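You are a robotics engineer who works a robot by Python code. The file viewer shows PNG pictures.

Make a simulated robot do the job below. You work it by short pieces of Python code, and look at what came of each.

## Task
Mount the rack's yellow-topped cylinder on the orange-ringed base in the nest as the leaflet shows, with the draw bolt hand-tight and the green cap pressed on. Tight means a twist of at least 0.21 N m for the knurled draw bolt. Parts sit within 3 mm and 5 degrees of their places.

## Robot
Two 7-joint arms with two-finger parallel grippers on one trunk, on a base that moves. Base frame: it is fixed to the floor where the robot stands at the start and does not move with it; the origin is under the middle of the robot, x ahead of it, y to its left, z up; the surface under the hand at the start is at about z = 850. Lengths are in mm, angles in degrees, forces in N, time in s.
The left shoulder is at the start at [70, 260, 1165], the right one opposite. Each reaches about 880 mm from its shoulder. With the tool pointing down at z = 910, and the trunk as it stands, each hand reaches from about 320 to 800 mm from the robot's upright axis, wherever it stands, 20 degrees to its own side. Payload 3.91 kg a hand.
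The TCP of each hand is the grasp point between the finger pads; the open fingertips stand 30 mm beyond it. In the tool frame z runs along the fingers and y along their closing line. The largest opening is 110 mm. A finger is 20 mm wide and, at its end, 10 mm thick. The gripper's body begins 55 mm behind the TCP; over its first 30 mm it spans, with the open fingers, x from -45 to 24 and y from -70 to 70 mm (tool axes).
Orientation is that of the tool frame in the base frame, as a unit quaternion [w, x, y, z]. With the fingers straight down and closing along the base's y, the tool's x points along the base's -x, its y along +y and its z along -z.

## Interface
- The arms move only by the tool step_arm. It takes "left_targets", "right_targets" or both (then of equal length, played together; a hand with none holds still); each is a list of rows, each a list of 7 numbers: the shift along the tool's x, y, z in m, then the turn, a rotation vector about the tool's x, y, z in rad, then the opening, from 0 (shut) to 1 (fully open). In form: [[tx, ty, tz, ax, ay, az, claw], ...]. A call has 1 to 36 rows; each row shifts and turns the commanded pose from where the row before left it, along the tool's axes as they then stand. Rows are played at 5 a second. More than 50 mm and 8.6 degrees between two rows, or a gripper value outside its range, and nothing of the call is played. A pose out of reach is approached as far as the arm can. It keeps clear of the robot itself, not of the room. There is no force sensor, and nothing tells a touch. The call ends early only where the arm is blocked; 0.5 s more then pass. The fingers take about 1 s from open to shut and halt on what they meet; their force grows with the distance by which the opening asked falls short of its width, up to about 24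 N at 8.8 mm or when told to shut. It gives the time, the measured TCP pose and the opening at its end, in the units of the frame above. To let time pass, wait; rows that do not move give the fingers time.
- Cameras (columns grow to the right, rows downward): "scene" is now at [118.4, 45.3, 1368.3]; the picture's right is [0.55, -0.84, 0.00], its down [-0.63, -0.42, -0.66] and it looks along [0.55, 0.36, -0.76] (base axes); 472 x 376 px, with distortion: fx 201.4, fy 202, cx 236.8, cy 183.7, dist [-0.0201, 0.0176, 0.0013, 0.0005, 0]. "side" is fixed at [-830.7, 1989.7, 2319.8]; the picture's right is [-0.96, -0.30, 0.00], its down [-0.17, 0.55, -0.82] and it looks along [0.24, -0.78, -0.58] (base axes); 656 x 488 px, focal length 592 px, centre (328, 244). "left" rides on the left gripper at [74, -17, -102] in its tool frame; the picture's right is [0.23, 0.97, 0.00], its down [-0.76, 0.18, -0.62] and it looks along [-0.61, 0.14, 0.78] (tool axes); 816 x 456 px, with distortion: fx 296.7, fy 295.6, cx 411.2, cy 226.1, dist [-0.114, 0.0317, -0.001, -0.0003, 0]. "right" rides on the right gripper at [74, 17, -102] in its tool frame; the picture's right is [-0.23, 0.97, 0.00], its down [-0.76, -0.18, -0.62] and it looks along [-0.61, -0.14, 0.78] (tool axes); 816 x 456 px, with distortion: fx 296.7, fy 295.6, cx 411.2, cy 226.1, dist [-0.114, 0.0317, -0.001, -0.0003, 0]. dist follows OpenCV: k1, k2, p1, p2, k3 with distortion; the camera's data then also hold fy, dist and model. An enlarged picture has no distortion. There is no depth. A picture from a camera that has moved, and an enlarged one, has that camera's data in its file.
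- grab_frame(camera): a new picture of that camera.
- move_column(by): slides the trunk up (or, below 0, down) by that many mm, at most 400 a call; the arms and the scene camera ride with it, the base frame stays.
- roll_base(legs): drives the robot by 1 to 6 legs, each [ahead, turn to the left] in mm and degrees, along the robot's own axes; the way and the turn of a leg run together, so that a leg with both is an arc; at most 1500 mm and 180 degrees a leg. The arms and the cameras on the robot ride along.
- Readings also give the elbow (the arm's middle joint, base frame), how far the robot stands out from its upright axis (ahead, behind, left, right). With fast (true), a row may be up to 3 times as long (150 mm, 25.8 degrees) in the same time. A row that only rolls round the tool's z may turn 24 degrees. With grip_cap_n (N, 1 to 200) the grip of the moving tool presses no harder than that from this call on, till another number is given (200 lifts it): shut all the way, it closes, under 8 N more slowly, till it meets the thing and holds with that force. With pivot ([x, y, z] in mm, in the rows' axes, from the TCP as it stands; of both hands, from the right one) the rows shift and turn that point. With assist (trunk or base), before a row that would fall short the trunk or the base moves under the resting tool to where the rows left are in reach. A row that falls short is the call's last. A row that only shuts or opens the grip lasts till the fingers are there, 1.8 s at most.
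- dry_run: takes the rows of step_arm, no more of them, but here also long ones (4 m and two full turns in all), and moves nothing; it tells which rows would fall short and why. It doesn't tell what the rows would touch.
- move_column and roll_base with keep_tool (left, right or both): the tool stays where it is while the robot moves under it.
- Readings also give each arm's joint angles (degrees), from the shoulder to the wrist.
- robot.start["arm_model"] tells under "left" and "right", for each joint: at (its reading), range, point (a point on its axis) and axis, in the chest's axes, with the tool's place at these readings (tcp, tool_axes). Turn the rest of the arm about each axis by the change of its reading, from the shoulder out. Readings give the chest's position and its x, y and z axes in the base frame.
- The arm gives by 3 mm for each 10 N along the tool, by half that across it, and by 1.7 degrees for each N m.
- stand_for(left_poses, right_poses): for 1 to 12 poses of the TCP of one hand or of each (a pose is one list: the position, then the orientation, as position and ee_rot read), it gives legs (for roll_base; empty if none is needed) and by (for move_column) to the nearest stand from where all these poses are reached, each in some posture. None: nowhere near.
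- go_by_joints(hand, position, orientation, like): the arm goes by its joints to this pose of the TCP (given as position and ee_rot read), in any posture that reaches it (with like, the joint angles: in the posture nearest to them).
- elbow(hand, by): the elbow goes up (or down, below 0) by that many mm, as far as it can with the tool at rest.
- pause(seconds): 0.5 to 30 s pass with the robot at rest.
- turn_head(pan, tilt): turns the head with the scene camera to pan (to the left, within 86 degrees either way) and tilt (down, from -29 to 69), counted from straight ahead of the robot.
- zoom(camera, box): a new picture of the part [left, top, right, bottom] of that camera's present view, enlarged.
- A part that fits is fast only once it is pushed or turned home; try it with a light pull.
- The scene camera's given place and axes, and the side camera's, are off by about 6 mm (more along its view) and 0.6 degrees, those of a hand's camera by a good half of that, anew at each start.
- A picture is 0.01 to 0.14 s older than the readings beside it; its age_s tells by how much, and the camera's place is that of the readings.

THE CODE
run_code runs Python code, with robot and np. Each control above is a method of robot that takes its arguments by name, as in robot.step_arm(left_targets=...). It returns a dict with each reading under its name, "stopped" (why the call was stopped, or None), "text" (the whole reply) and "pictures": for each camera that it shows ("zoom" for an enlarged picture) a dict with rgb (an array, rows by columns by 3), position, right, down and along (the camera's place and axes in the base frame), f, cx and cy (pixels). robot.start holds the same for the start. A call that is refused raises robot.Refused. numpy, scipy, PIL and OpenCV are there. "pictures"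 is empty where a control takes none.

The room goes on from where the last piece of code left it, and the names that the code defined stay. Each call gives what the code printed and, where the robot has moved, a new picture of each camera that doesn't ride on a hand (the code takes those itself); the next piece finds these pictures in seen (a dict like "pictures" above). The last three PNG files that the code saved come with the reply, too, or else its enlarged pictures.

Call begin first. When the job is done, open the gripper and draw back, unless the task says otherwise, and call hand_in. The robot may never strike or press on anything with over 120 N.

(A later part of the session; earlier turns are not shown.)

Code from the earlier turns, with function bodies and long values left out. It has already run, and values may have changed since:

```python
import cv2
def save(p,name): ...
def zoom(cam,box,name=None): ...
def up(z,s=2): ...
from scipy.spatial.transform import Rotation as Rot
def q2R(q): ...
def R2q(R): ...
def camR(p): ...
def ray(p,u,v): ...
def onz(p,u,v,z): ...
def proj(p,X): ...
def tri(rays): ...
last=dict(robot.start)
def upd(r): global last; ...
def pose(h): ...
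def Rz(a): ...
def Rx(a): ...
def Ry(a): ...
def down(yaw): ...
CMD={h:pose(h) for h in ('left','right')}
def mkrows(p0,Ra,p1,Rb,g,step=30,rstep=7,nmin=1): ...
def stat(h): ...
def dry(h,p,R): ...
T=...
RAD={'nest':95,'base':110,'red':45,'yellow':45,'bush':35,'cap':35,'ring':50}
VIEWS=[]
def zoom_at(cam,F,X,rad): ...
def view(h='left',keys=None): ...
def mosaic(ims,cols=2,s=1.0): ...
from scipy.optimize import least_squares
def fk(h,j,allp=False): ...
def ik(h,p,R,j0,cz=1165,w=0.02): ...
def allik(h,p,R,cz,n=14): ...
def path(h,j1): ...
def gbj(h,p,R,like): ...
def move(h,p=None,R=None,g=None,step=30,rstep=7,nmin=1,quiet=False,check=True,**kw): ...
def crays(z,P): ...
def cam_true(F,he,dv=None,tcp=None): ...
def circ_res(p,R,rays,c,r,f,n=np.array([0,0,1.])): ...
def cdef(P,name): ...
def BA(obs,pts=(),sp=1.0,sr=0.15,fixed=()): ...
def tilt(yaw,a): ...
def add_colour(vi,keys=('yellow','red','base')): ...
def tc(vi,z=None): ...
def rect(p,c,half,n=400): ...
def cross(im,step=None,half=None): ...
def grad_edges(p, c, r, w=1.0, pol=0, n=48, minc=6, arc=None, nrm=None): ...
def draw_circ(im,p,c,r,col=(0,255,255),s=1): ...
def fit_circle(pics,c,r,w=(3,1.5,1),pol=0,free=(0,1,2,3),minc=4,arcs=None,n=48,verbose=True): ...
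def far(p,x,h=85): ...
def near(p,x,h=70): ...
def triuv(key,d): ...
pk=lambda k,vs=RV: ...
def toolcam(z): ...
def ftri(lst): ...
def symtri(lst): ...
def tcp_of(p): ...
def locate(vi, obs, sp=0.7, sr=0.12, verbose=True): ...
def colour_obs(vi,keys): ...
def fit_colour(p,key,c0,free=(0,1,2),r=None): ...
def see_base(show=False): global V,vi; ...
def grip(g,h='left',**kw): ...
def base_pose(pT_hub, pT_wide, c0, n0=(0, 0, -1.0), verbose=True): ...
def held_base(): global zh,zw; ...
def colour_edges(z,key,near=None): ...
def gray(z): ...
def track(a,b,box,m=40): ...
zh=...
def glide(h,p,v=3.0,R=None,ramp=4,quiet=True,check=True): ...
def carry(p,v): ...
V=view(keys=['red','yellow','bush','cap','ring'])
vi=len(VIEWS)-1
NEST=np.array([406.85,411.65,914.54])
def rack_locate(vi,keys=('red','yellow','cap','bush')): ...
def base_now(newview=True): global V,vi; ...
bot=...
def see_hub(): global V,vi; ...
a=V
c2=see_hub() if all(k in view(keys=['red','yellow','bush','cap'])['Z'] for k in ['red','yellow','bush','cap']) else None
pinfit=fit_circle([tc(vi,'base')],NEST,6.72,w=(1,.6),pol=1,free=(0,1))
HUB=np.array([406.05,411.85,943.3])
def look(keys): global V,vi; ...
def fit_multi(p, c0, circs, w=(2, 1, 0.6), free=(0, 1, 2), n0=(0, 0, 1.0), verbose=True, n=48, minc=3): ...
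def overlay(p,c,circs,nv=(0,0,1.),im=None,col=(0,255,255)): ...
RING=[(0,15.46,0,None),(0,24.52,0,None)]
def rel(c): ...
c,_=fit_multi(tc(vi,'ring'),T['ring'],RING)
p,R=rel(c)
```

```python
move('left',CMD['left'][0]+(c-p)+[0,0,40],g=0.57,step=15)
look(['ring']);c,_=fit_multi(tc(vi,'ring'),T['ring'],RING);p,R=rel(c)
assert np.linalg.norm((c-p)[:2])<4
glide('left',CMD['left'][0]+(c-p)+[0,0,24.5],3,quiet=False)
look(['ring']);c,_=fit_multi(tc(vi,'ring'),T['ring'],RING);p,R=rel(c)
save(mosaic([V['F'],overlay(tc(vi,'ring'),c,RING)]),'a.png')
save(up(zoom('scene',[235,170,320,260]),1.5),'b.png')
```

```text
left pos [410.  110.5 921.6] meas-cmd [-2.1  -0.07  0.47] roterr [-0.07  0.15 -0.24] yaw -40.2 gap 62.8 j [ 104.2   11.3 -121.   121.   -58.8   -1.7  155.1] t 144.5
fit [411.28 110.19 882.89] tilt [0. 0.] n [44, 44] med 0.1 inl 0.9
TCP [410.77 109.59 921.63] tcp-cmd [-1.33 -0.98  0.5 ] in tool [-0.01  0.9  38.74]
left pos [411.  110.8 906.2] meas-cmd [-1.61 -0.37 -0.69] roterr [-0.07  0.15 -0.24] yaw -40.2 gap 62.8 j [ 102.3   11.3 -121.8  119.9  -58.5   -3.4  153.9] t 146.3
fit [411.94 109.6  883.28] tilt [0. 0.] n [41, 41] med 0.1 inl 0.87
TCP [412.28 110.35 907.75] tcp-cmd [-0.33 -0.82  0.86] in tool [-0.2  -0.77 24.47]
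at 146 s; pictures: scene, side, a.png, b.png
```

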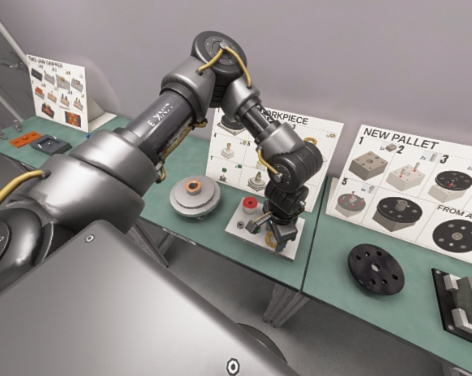

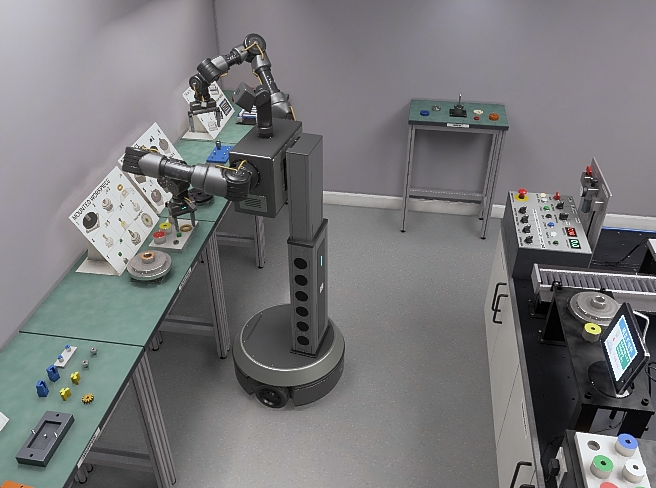

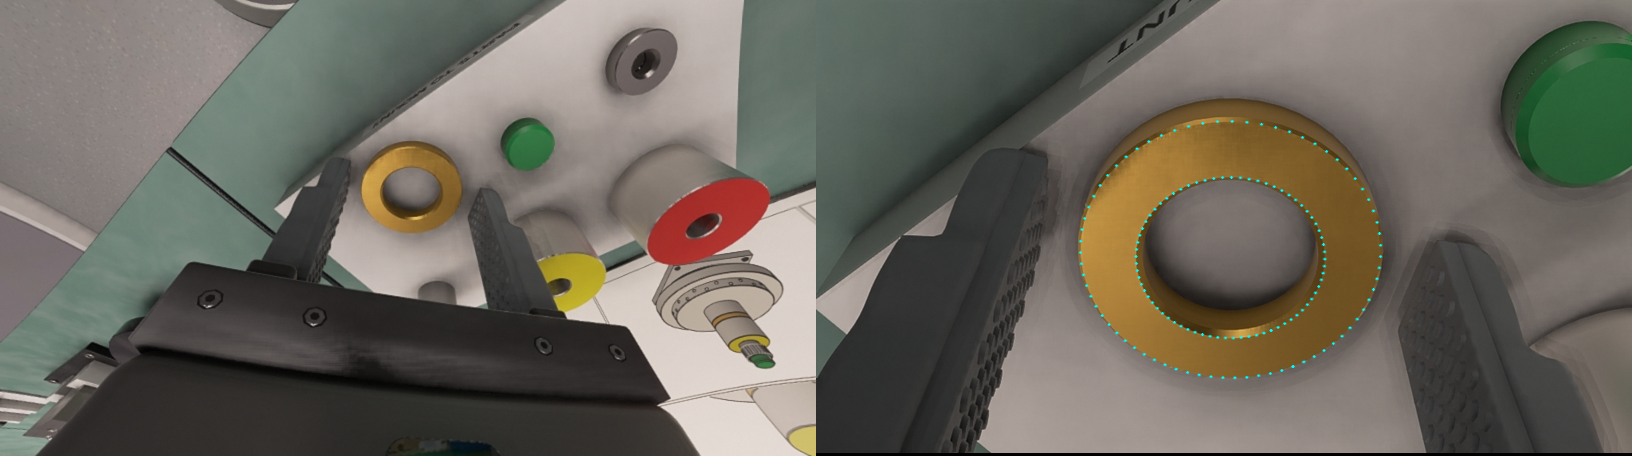

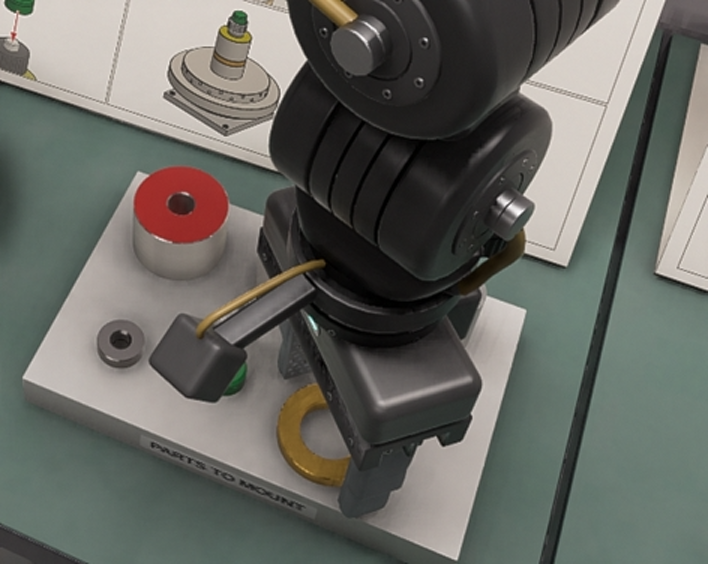

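```python
glide('left',CMD['left'][0]+(c-p)+[0,0,22.2],1.5)
look(['ring']);c,_=fit_multi(tc(vi,'ring'),T['ring'],RING);p,R=rel(c)
grip(0);upd(robot.pause(seconds=1));print(last['left_finger_gap'])
def held(circs,c0,rad=36,free=(0,1,2),w=(2,1,.6),cz_=None):
    global zh
    F=toolcam(VIEWS[-1]['F']);zh=toolcam(zoom_at('left',F,c0 if cz_ is None else cz_,rad))
    return fit_multi(zh,c0,circs,n0=(0,0,-1.),free=free,w=w)
hc,hn=held(RING,R.T@(c-p))
glide('left',CMD['left'][0]+[0,0,25],3)
hc,hn=held(RING,hc,free=(0,1,2,3,4))
save(overlay(zh,hc,RING+[(-7.9,25,0,None)],hn),'a.png')
```

```text
fit [411.38 110.54 883.29] tilt [0. 0.] n [40, 43] med 0.15 inl 0.92
TCP [411.11 110.3  905.78] tcp-cmd [-1.16 -0.12  1.16] in tool [-0.02  0.41 22.49]
gap 48.9
48.9
fit [ 0.   -0.02 21.98] tilt [0. 0.] n [41, 41] med 0.19 inl 0.79
fit [ 0.92 -0.07 20.86] tilt [ 1.13 -0.1 ] n [39, 46] med 0.43 inl 0.72
at 152 s; pictures: scene, side, a.png
```

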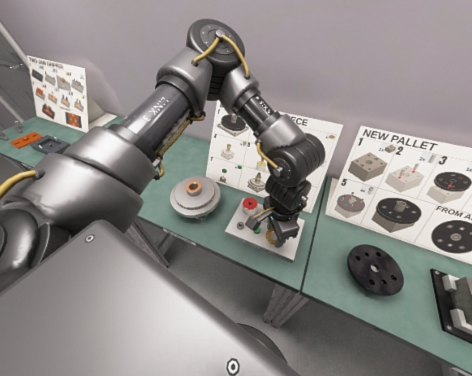

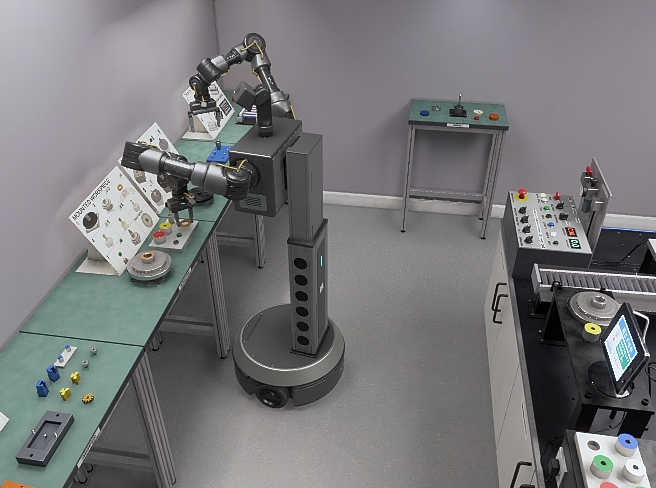

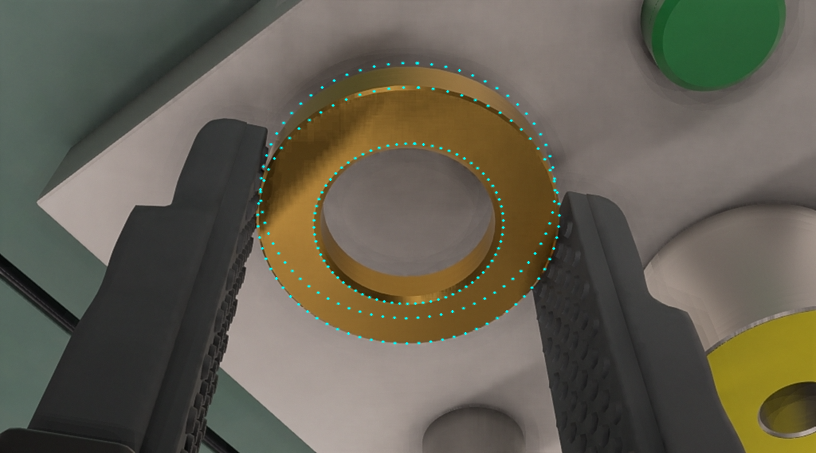

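```python
RINGT=np.array([0,0,22.0]);zring=zh
move('left',[412,112,1030],step=20)
move('left',[407,411,1030],step=25)
move('left',[407,411,1000],step=15)
BASEC=[(-39.1,85.7,0,None),(-27.1,65.9,0,None)]
def locate_base(wide=(130,0,690,313),extra=(),verbose=True):
    # refine this view's camera from the base's rims (and red/yellow if seen)
    z=zoom('left',list(wide));V['Z']['wide']=z
    ob0=colour_obs(vi,[k for k in extra])
    for w in (3,1.2,.7):
        p=tc(vi,'wide');ob=list(ob0)
        cc=HUB+[0,0,-39.1];ob.append((p,grad_edges(p,cc,FLR,w=w,pol=-1,n=120,minc=8),cc,FLR))
        pp,R=locate(vi,ob,verbose=verbose and w<1)
    return pp,R
FLR=85.7
look(['base','red','yellow'])
p,R=locate_base()
im=overlay(tc(vi,'wide'),HUB,BASEC+[(0,23.43,0,None)]);overlay(toolcam(V['Z']['wide']),RINGT,RING,(0,0,-1),im,(255,0,255))
print('ring top in world',p+R@RINGT-HUB)
save(im,'a.png');save(V['F'],'b.png')
```

```text
left pos [ 409.6  111.2 1032.6] meas-cmd [-2.4 -0.8  2.6] roterr [-0.07  0.15 -0.24] yaw -40.2 gap 48.9 j [ 118.4   15.  -113.3  125.7  -61.8   13.7  158.2] t 153.9
left pos [ 407.5  410.8 1028. ] meas-cmd [ 0.5 -0.2 -2. ] roterr [ 0.    0.   -0.24] yaw -40.2 gap 48.9 j [ 128.6   60.2 -129.8  125.4  -75.3   11.8  110. ] t 157.0
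left pos [406.9 410.6 998.5] meas-cmd [-0.1 -0.4 -1.5] roterr [-0.07  0.15 -0.24] yaw -40.2 gap 48.9 j [ 124.9   59.9 -131.9  125.2  -71.6    7.5  110. ] t 157.9
dv [-0.3  -0.31 -0.94  0.01  0.03  0.  ] med res 0.09 TCP [407.06 409.81 998.97] tcp-cmd [ 0.06 -1.19 -1.03] rot-cmd [-0.06  0.06 -0.18]
ring top in world [ 0.99 -2.07 33.67]
at 158 s; pictures: scene, side, a.png, b.png
```

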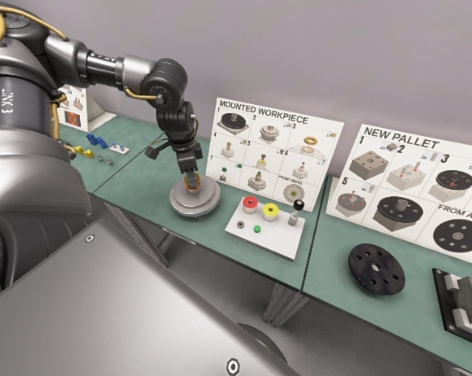

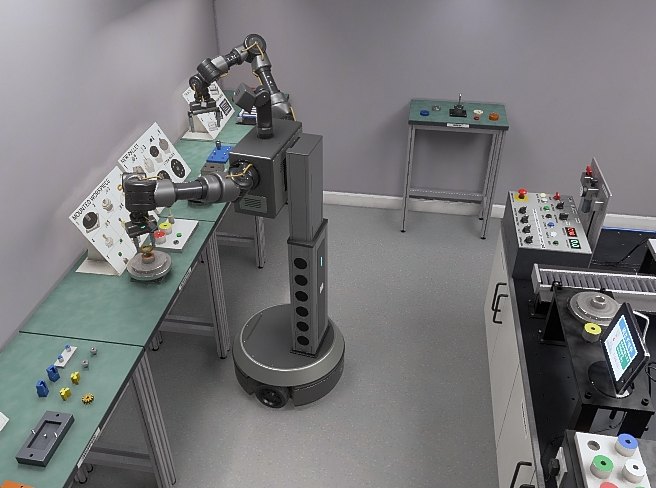

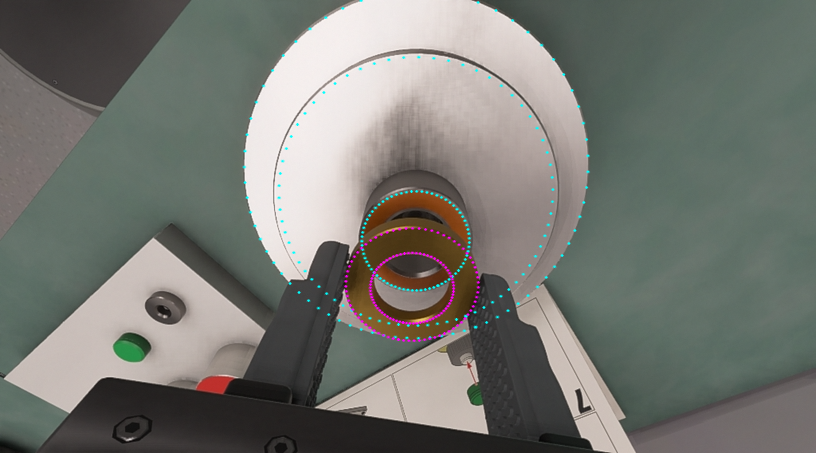

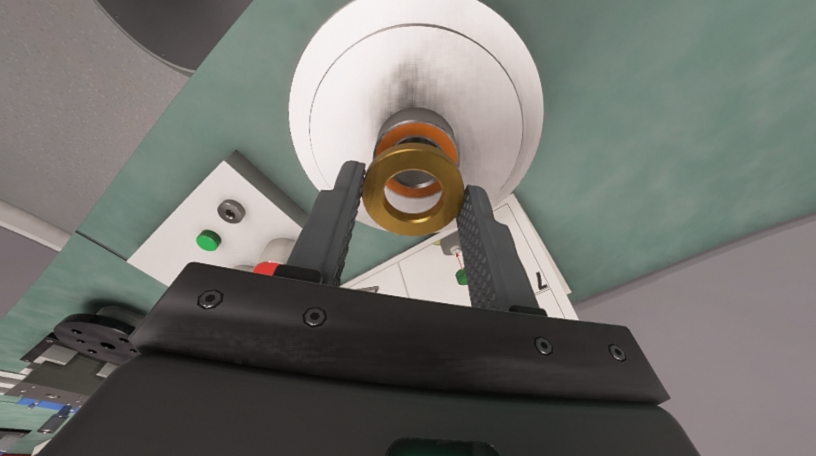

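```python
AX=np.array([406.45,411.75])
def ring_now():
    look([]);p,R=locate_base();w=p+R@RINGT;print('   ring off axis',w[:2]-AX,'gap below',w[2]-7.9-HUB[2]);return w
w=p+R@RINGT
glide('left',CMD['left'][0]+[*(AX-w[:2]),HUB[2]+7.9+6-w[2]],3);w=ring_now()
glide('left',CMD['left'][0]+[*(0.8*(AX-w[:2])),HUB[2]+7.9+2-w[2]],1.5);w=ring_now()
hc,hn=held(RING,RINGT)
save(mosaic([overlay(zh,RINGT,RING+[(-7.9,25,0,None)],hn),overlay(tc(vi,'wide'),HUB,[(0,25,0,None),(-27.1,25,0,None),(-39.1,85.7,0,None)])],1),'a.png')
```

```text
dv [-1.28  0.53  1.87  0.06  0.03 -0.  ] med res 0.11 TCP [406.71 412.23 981.34] tcp-cmd [ 0.3  -0.73  1.11] rot-cmd [-0.06  0.11 -0.12]
   ring off axis [0.22 0.46] gap below 8.139699679974797
dv [-0.97  0.64  0.05  0.04  0.08 -0.  ] med res 0.11 TCP [406.73 412.46 974.6 ] tcp-cmd [ 0.49 -0.14  0.51] rot-cmd [-0.07  0.02 -0.21]
   ring off axis [0.27 0.68] gap below 1.3954039133790275
fit [-0.14 -0.01 22.1 ] tilt [0. 0.] n [34, 39] med 0.15 inl 0.77
at 162 s; pictures: scene, side, a.png
```

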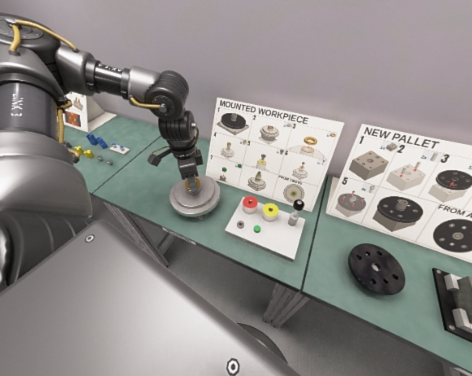

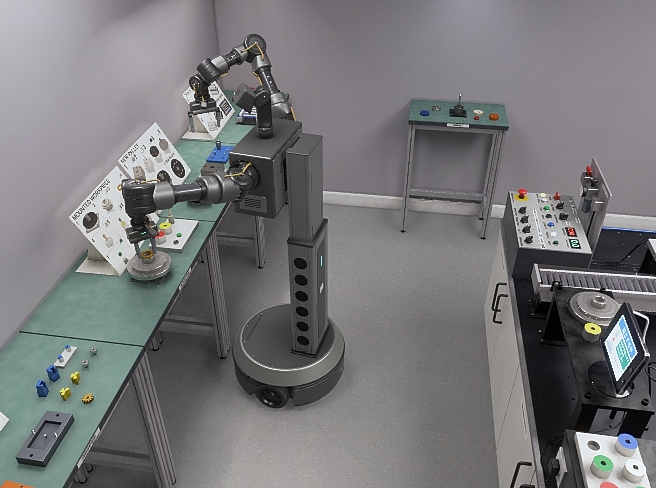

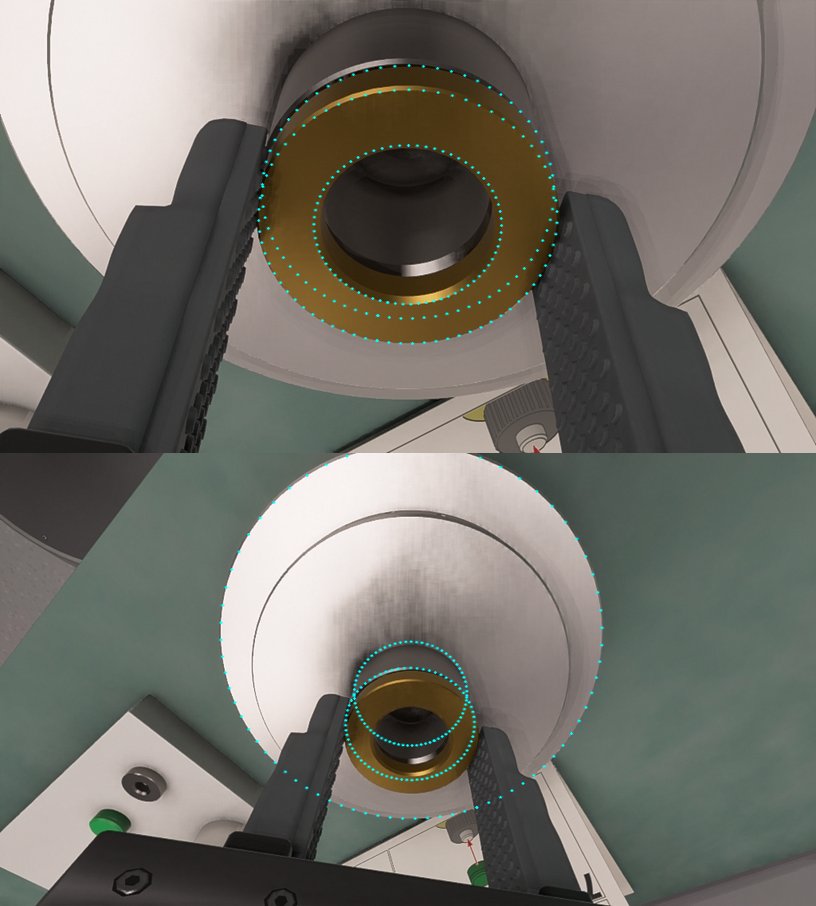

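```python
glide('left',CMD['left'][0]+[*(AX-w[:2]),0],1);w=ring_now()
glide('left',CMD['left'][0]+[*(0.5*(AX-w[:2])),HUB[2]+7.9-0.8-w[2]],1);w=ring_now()
grip(0.6);upd(robot.pause(seconds=0.5))
glide('left',CMD['left'][0]+[0,0,40],4)
T['ring']=np.array([*AX,HUB[2]+7.9])
look(['ring']);p,R=locate_base();rc,_=fit_multi(tc(vi,'ring'),T['ring'],RING);print('ring - hub',rc-HUB)
save(mosaic([V['F'],overlay(tc(vi,'ring'),rc,RING)],1),'a.png')
```

```text
dv [ 0.43  1.01  0.15  0.07 -0.01  0.  ] med res 0.09 TCP [406.34 412.06 974.22] tcp-cmd [0.38 0.14 0.13] rot-cmd [-0.06 -0.   -0.15]
   ring off axis [-0.11  0.29] gap below 1.0189676954022389
dv [ 0.76  0.57  0.57  0.01  0.01 -0.  ] med res 0.08 TCP [406.29 411.01 973.19] tcp-cmd [ 0.27 -0.76  0.92] rot-cmd [ 0.03 -0.02 -0.22]
   ring off axis [-0.15 -0.73] gap below -0.00970815382413548
gap 66.2
dv [-1.16  1.16 -0.31  0.07  0.09 -0.  ] med res 0.08 TCP [ 406.31  410.91 1012.56] tcp-cmd [ 0.3  -0.87  0.29] rot-cmd [ 0.04  0.03 -0.23]
fit [406.52 410.93 951.53] tilt [0. 0.] n [39, 44] med 0.18 inl 0.83
ring - hub [ 0.47 -0.92  8.23]
at 168 s; pictures: scene, side, a.png
```

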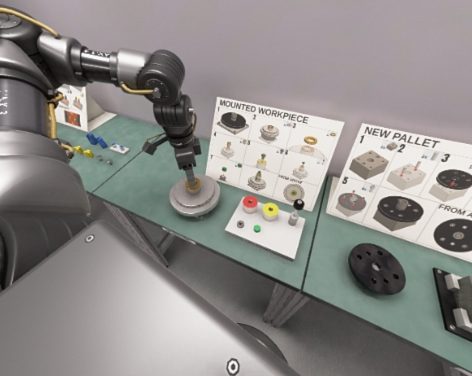

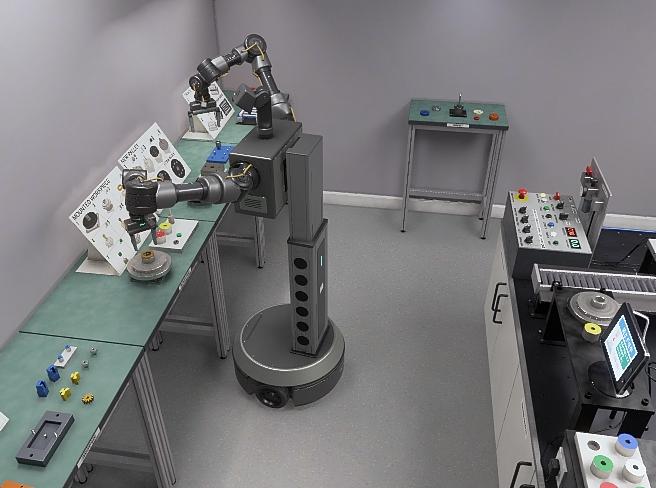

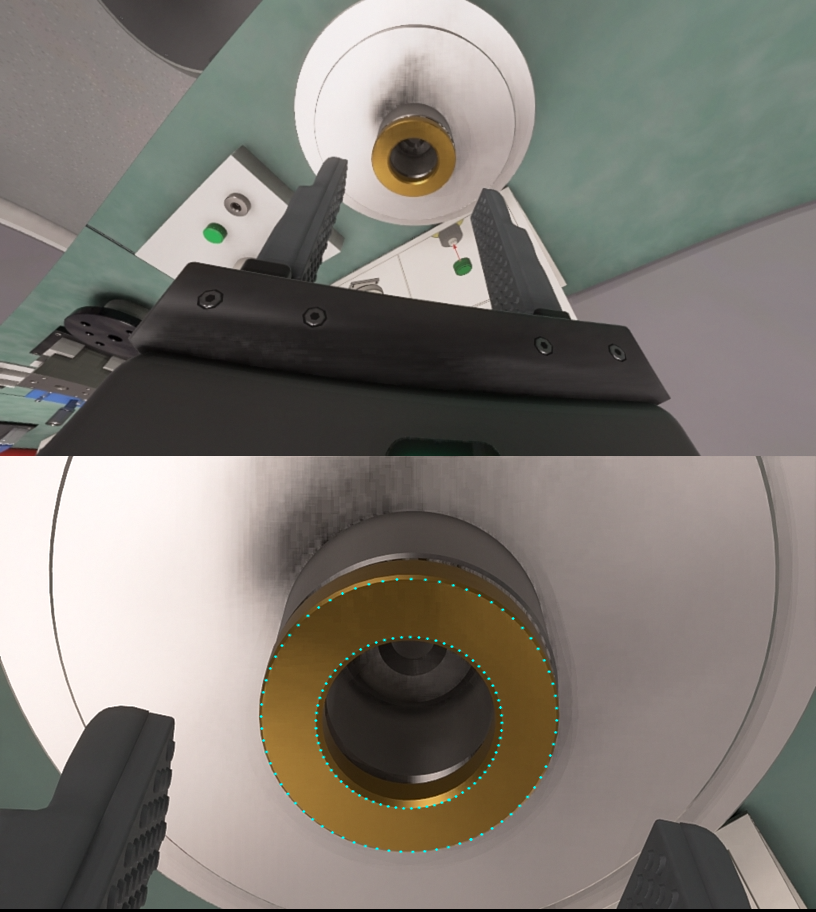

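```python
move('left',[407,411,1050],down(-50))
move('left',[470,170,1050],down(-79),step=25)
T['yellow']=np.array([479.76,159.43,909.71]);RAD['yellow']=36
move('left',[480,160,985],step=15)
look(['yellow','bolt']);c=fit_colour(tc(vi,'yellow'),'yellow',T['yellow']);p,R=rel(c)
save(mosaic([V['F'],V['Z']['yellow']],1),'a.png');save(up(zoom('side',[110,175,220,257]),1.3),'b.png')
```

```text
left pos [ 407.9  411.7 1049.9] meas-cmd [ 0.9  0.7 -0.1] roterr [-0.15 -0.06 -0.05] yaw -50.1 gap 66.2 j [ 129.7   61.1 -125.4  125.1  -79.7   15.    99.5] t 168.9
left pos [ 470.3  169.1 1048.4] meas-cmd [ 0.3 -0.9 -1.6] roterr [-0.1   0.23 -0.45] yaw -79.4 gap 66.2 j [ 118.5   23.3 -115.2  115.9  -66.9   18.1  101. ] t 171.6
left pos [481.2 160.4 986.1] meas-cmd [1.2 0.4 1.1] roterr [-0.1   0.23 -0.45] yaw -79.4 gap 66.2 j [ 110.5   20.8 -117.3  112.2  -64.8   10.8   99.7] t 172.9
Traceback (most recent call last):
  File "code44", line 6, in <module>
    look(['yellow','bolt']);c=fit_colour(tc(vi,'yellow'),'yellow',T['yellow']);p,R=rel(c)
                              ~~~~~~~~~~^^^^^^^^^^^^^^^^^^^^^^^^^^^^^^^^^^^^^^
  File "code25", line 8, in fit_colour
    s=least_squares(f,x[free]);x[free]=s.x;print(key,list(e),x,'rms',np.std(s.fun).round(2));return x
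  File "code25", line 7, in f
    return np.concatenate([circ_res(np.array(p['position']),camR(p),crays(p,e[nm]),xx,PAR[f'{key}_{nm}_r'],p['f']) for nm in 'oi' if nm in e])
           ~~~~~~~~~~~~~~^^^^^^^^^^^^^^^^^^^^^^^^^^^^^^^^^^^^^^^^^^^^^^^^^^^^^^^^^^^^^^^^^^^^^^^^^^^^^^^^^^^^^^^^^^^^^^^^^^^^^^^^^^^^^^^^^^^^^
ValueError: need at least one array to concatenate
at 173 s; pictures: scene, side, 541_zoom.png, 542_zoom.png
```

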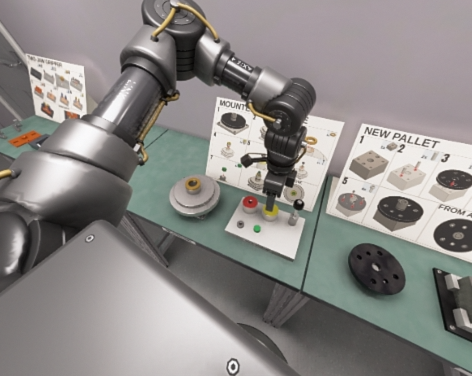

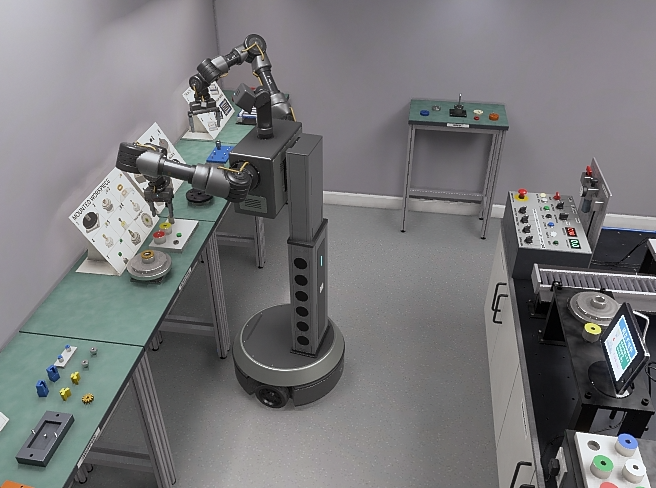

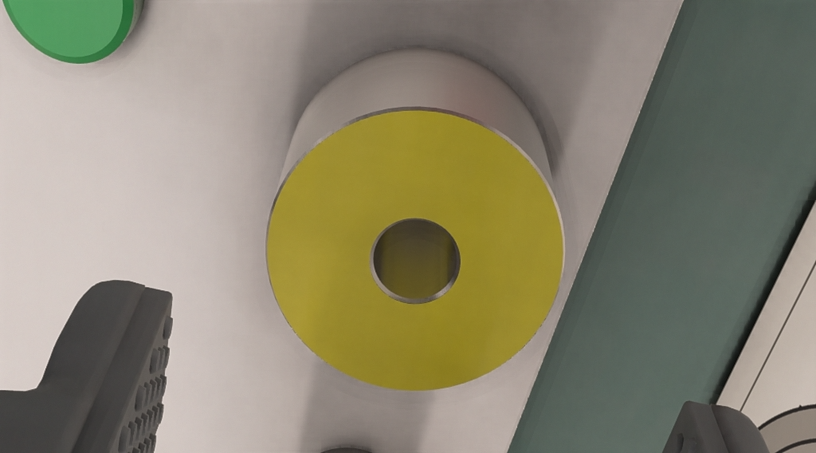

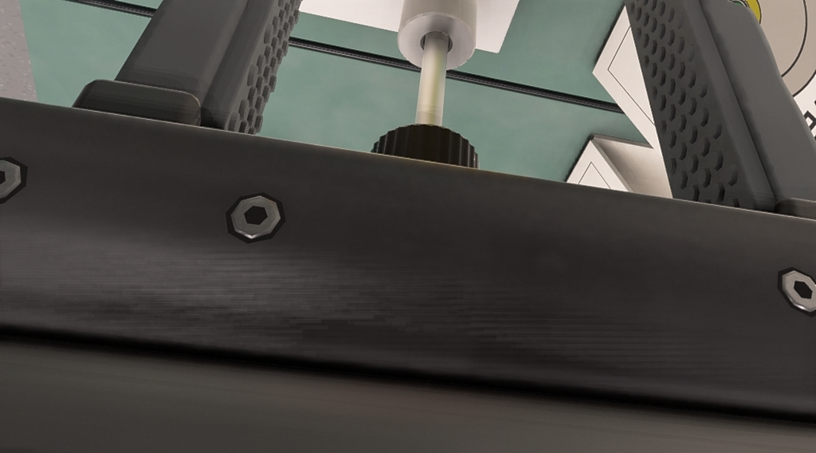

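```python
print({k:np.shape(v) for k,v in colour_edges(tc(vi,'yellow'),'yellow').items()})
def chroma_pic(p):
    f=p['rgb'].astype(float);ch=np.clip((f.max(2)-f.min(2))*1.5,0,255);d=dict(p);d['rgb']=np.repeat(ch[...,None],3,2).astype(np.uint8);return d
YEL=[(0,24.59,-1,None),(0,7.59,1,None)]
c,_=fit_multi(chroma_pic(tc(vi,'yellow')),T['yellow'],YEL,w=(3,1,.6));p,R=rel(c)
save(overlay(tc(vi,'yellow'),c,YEL),'a.png')
```

```text
{'o_bad': ()}
fit [479.66 158.49 909.55] tilt [0. 0.] n [48, 48] med 0.06 inl 1.0
TCP [481.   159.13 985.59] tcp-cmd [ 1.   -0.87  0.59] in tool [-0.39 -1.01 76.05]
at 173 s; pictures: a.png
```

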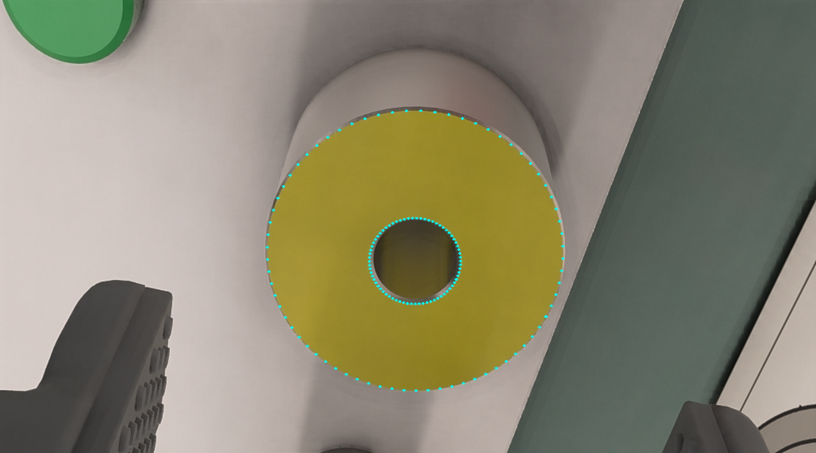

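```python
def see_yellow():
    look(['yellow']);c,_=fit_multi(chroma_pic(tc(vi,'yellow')),T['yellow'],YEL,w=(3,1,.6));p,R=rel(c);return c,p,R
glide('left',CMD['left'][0]+(c-p)+[0,0,34],5);c,p,R=see_yellow()
assert np.linalg.norm((c-p)[:2])<4
glide('left',CMD['left'][0]+(c-p)+[0,0,10],3,quiet=False);c,p,R=see_yellow()
save(mosaic([V['F'],V['Z']['yellow']],1),'a.png');save(up(zoom('scene',[240,150,330,240]),1.5),'b.png')
```

```text
fit [478.85 159.12 910.9 ] tilt [0. 0.] n [48, 48] med 0.12 inl 1.0
TCP [477.2  160.12 944.46] tcp-cmd [-1.46  0.76  1.5 ] in tool [-1.27  1.62 33.55]
left pos [479.7 158.9 920.5] meas-cmd [-0.61  0.54  1.1 ] roterr [-0.1   0.23 -0.45] yaw -79.4 gap 66.2 j [ 102.9   19.3 -120.6  109.3  -61.4    3.4   98.1] t 178.4
fit [479.15 159.77 909.43] tilt [0. 0.] n [48, 48] med 0.17 inl 1.0
TCP [479.51 158.28 920.53] tcp-cmd [-0.8  -0.08  1.13] in tool [ 1.54 -0.01 11.09]
at 178 s; pictures: scene, side, a.png, b.png
```

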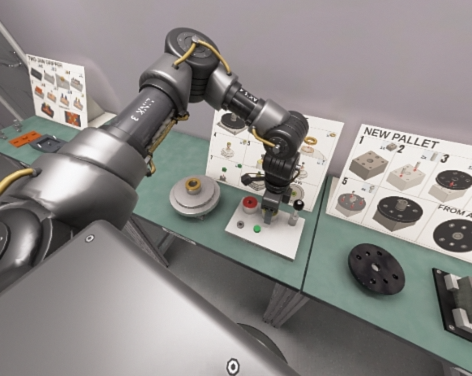

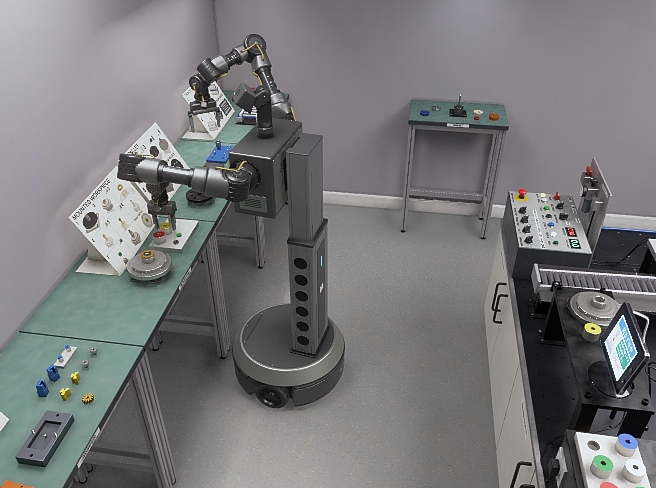

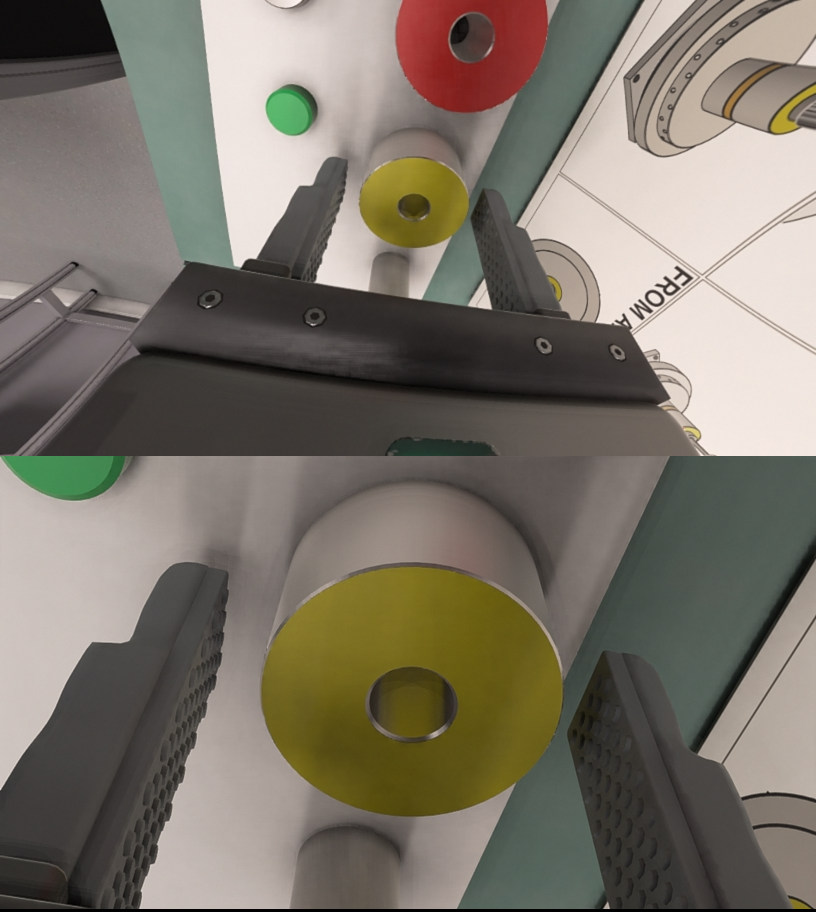

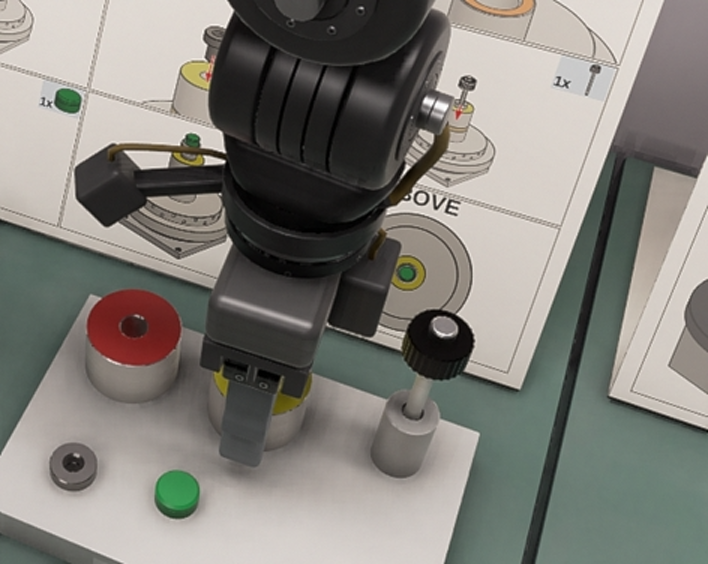

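```python
glide('left',CMD['left'][0]+[*(0.6*(c-p)[:2]),-3],1.5);c,p,R=see_yellow()
grip(0);upd(robot.pause(seconds=1.2));print(last['left_finger_gap'])
def held_yellow(c0):
    global zh
    F=toolcam(VIEWS[-1]['F']);zh=toolcam(zoom_at('left',F,np.array(c0)+[0,0,10],40))
    return fit_multi(chroma_pic(zh),c0,YEL,n0=(0,0,-1.),free=(0,1,2,3,4))
yc,yn=held_yellow(R.T@(c-p))
glide('left',CMD['left'][0]+[0,0,12],1.5,quiet=False);yc,yn=held_yellow(yc)
glide('left',CMD['left'][0]+[0,0,40],3,quiet=False);yc,yn=held_yellow(yc)
look([]);save(mosaic([V['F'],zh],1),'a.png');save(up(zoom('side',[125,190,205,250]),1.5),'b.png');save(up(zoom('scene',[240,160,320,240]),1.5),'c.png')
```

```text
fit [479.07 159.57 909.83] tilt [0. 0.] n [48, 48] med 0.18 inl 1.0
TCP [479.   158.99 916.78] tcp-cmd [-1.09 -0.27  0.38] in tool [0.57 0.21 6.95]
gap 49.6
49.6
fit [ 0.22 -0.1   7.44] tilt [-0.38  0.06] n [48, 48] med 0.2 inl 1.0
left pos [480.8 159.3 929.7] meas-cmd [0.71 0.04 1.3 ] roterr [-0.1   0.23 -0.45] yaw -79.4 gap 49.6 j [ 103.7   19.9 -119.9  109.9  -62.2    4.2   98.2] t 184.7
fit [ 0.2  -0.1   7.45] tilt [-0.4  -0.02] n [48, 48] med 0.19 inl 1.0
left pos [479.6 160.1 969. ] meas-cmd [-0.49  0.84  0.6 ] roterr [-0.1   0.23 -0.45] yaw -79.4 gap 49.6 j [ 108.8   20.5 -118.2  112.1  -63.8    8.8   99.8] t 188.5
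fit [ 0.23 -0.11  7.42] tilt [-0.41  0.03] n [48, 48] med 0.19 inl 1.0
at 189 s; pictures: scene, side, a.png, b.png, c.png
```

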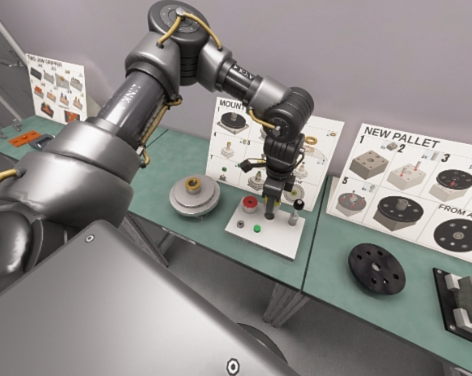

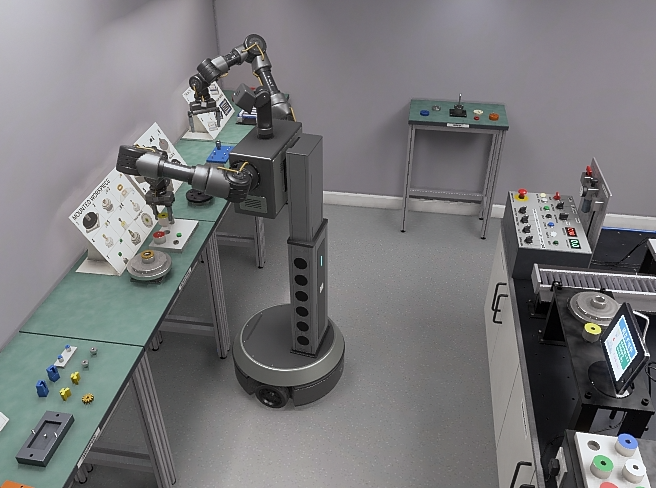

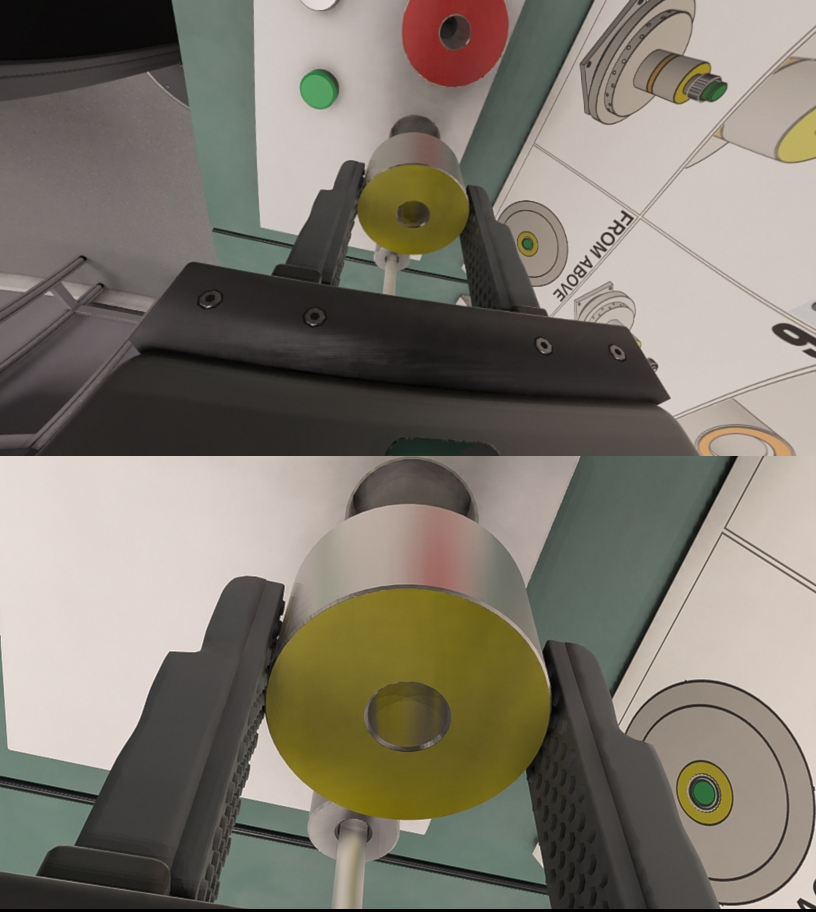

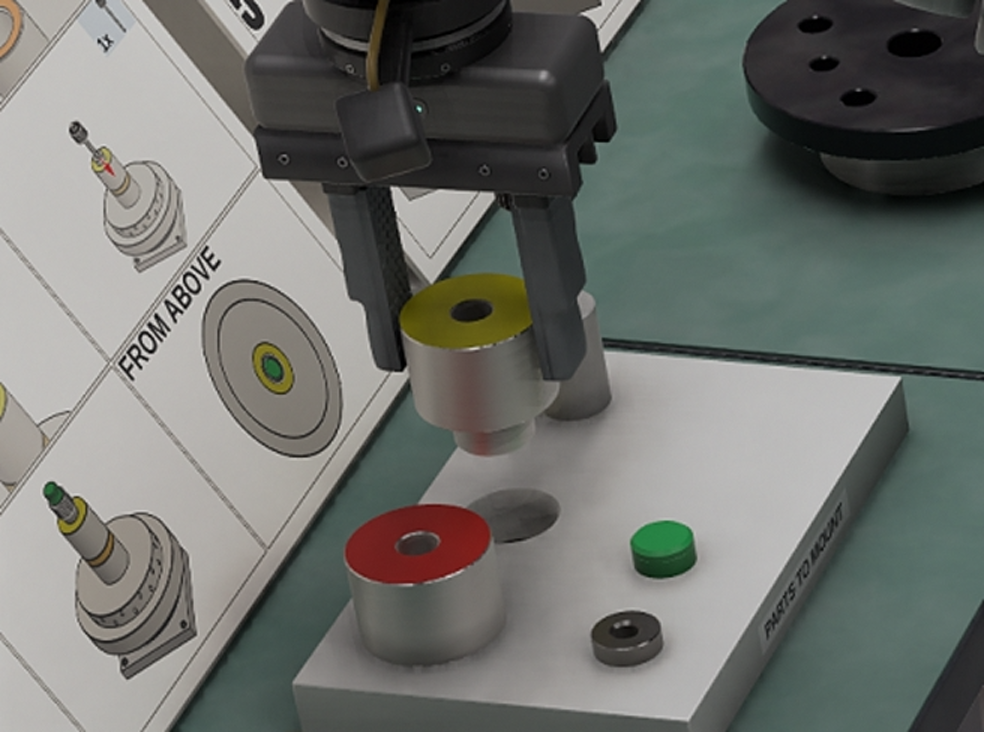

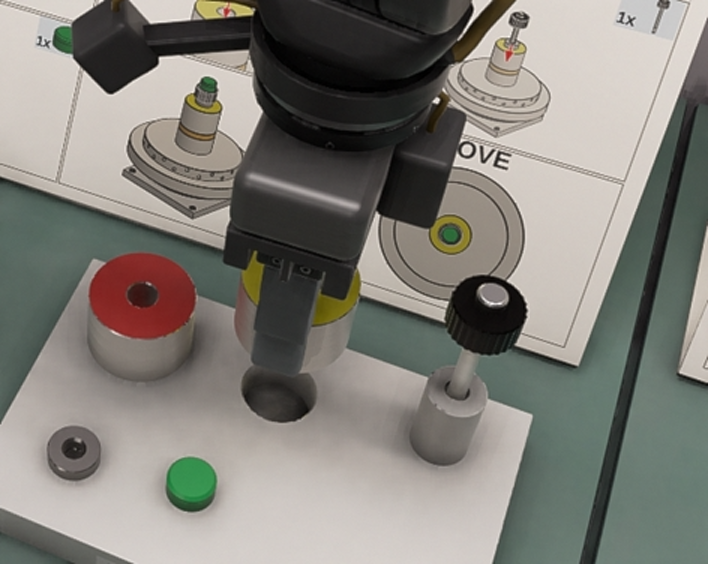

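```python
move('left',[480,160,1050],step=15)
move('left',[412,372,1050],step=20)
look(['ring']);p,R=locate_base();rc2,_=fit_multi(tc(vi,'ring'),rc,RING);print('ring - hub',rc2-HUB)
a=overlay(tc(vi,'ring'),rc2,RING)
move('left',[407,411,1040],step=12)
def yel_now():
    global yc,yn
    look([]);p,R=locate_base();yc,yn=held_yellow(yc);top=p+R@yc;ax=R@yn;tip=top-ax*55
    print('   tip off ring',(tip-rc)[:2],'off hub',(tip-HUB)[:2],'shoulder above ring',top[2]-35-rc[2],'tilt',np.degrees(ax[:2]));return top,tip
top,tip=yel_now()
save(mosaic([a,V['F']],1),'a.png');save(up(zoom('side',[110,210,190,280]),1.5),'b.png')
```

```text
left pos [ 481.   158.8 1050.1] meas-cmd [ 1.  -1.2  0.1] roterr [-0.03  0.32 -0.29] yaw -79.3 gap 49.6 j [ 117.9   21.7 -114.3  112.8  -67.7   19.1   99.9] t 190.1
left pos [ 412.2  371.1 1049.4] meas-cmd [ 0.2 -0.9 -0.6] roterr [-0.1   0.23 -0.45] yaw -79.4 gap 49.6 j [ 127.7   55.1 -124.3  127.5  -75.8   15.3   78.5] t 193.1
dv [ 0.86 -0.46  0.02 -0.05 -0.07 -0.02] med res 0.13 TCP [ 412.54  371.96 1049.51] tcp-cmd [ 0.54 -0.04 -0.49] rot-cmd [-0.04  0.32 -0.38]
fit [406.52 410.94 951.57] tilt [0. 0.] n [40, 45] med 0.22 inl 0.74
ring - hub [ 0.47 -0.91  8.27]
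left pos [ 407.6  410.4 1041. ] meas-cmd [ 0.6 -0.6  1. ] roterr [-0.1   0.23 -0.45] yaw -79.4 gap 49.6 j [ 128.3   60.8 -125.9  125.4  -78.7   13.8   70.8] t 194.5
dv [ 0.01  0.72 -0.3   0.04  0.04 -0.  ] med res 0.15 TCP [ 406.79  410.38 1041.19] tcp-cmd [-0.21 -0.62  1.19] rot-cmd [-0.05  0.27 -0.35]
fit [ 0.25 -0.1   7.38] tilt [-0.24  0.16] n [48, 48] med 0.15 inl 1.0
   tip off ring [ 0.03 -0.18] off hub [ 0.5 -1.1] shoulder above ring 47.28354246601111 tilt [ 0.06 -0.15]
at 195 s; pictures: scene, side, a.png, b.png
```

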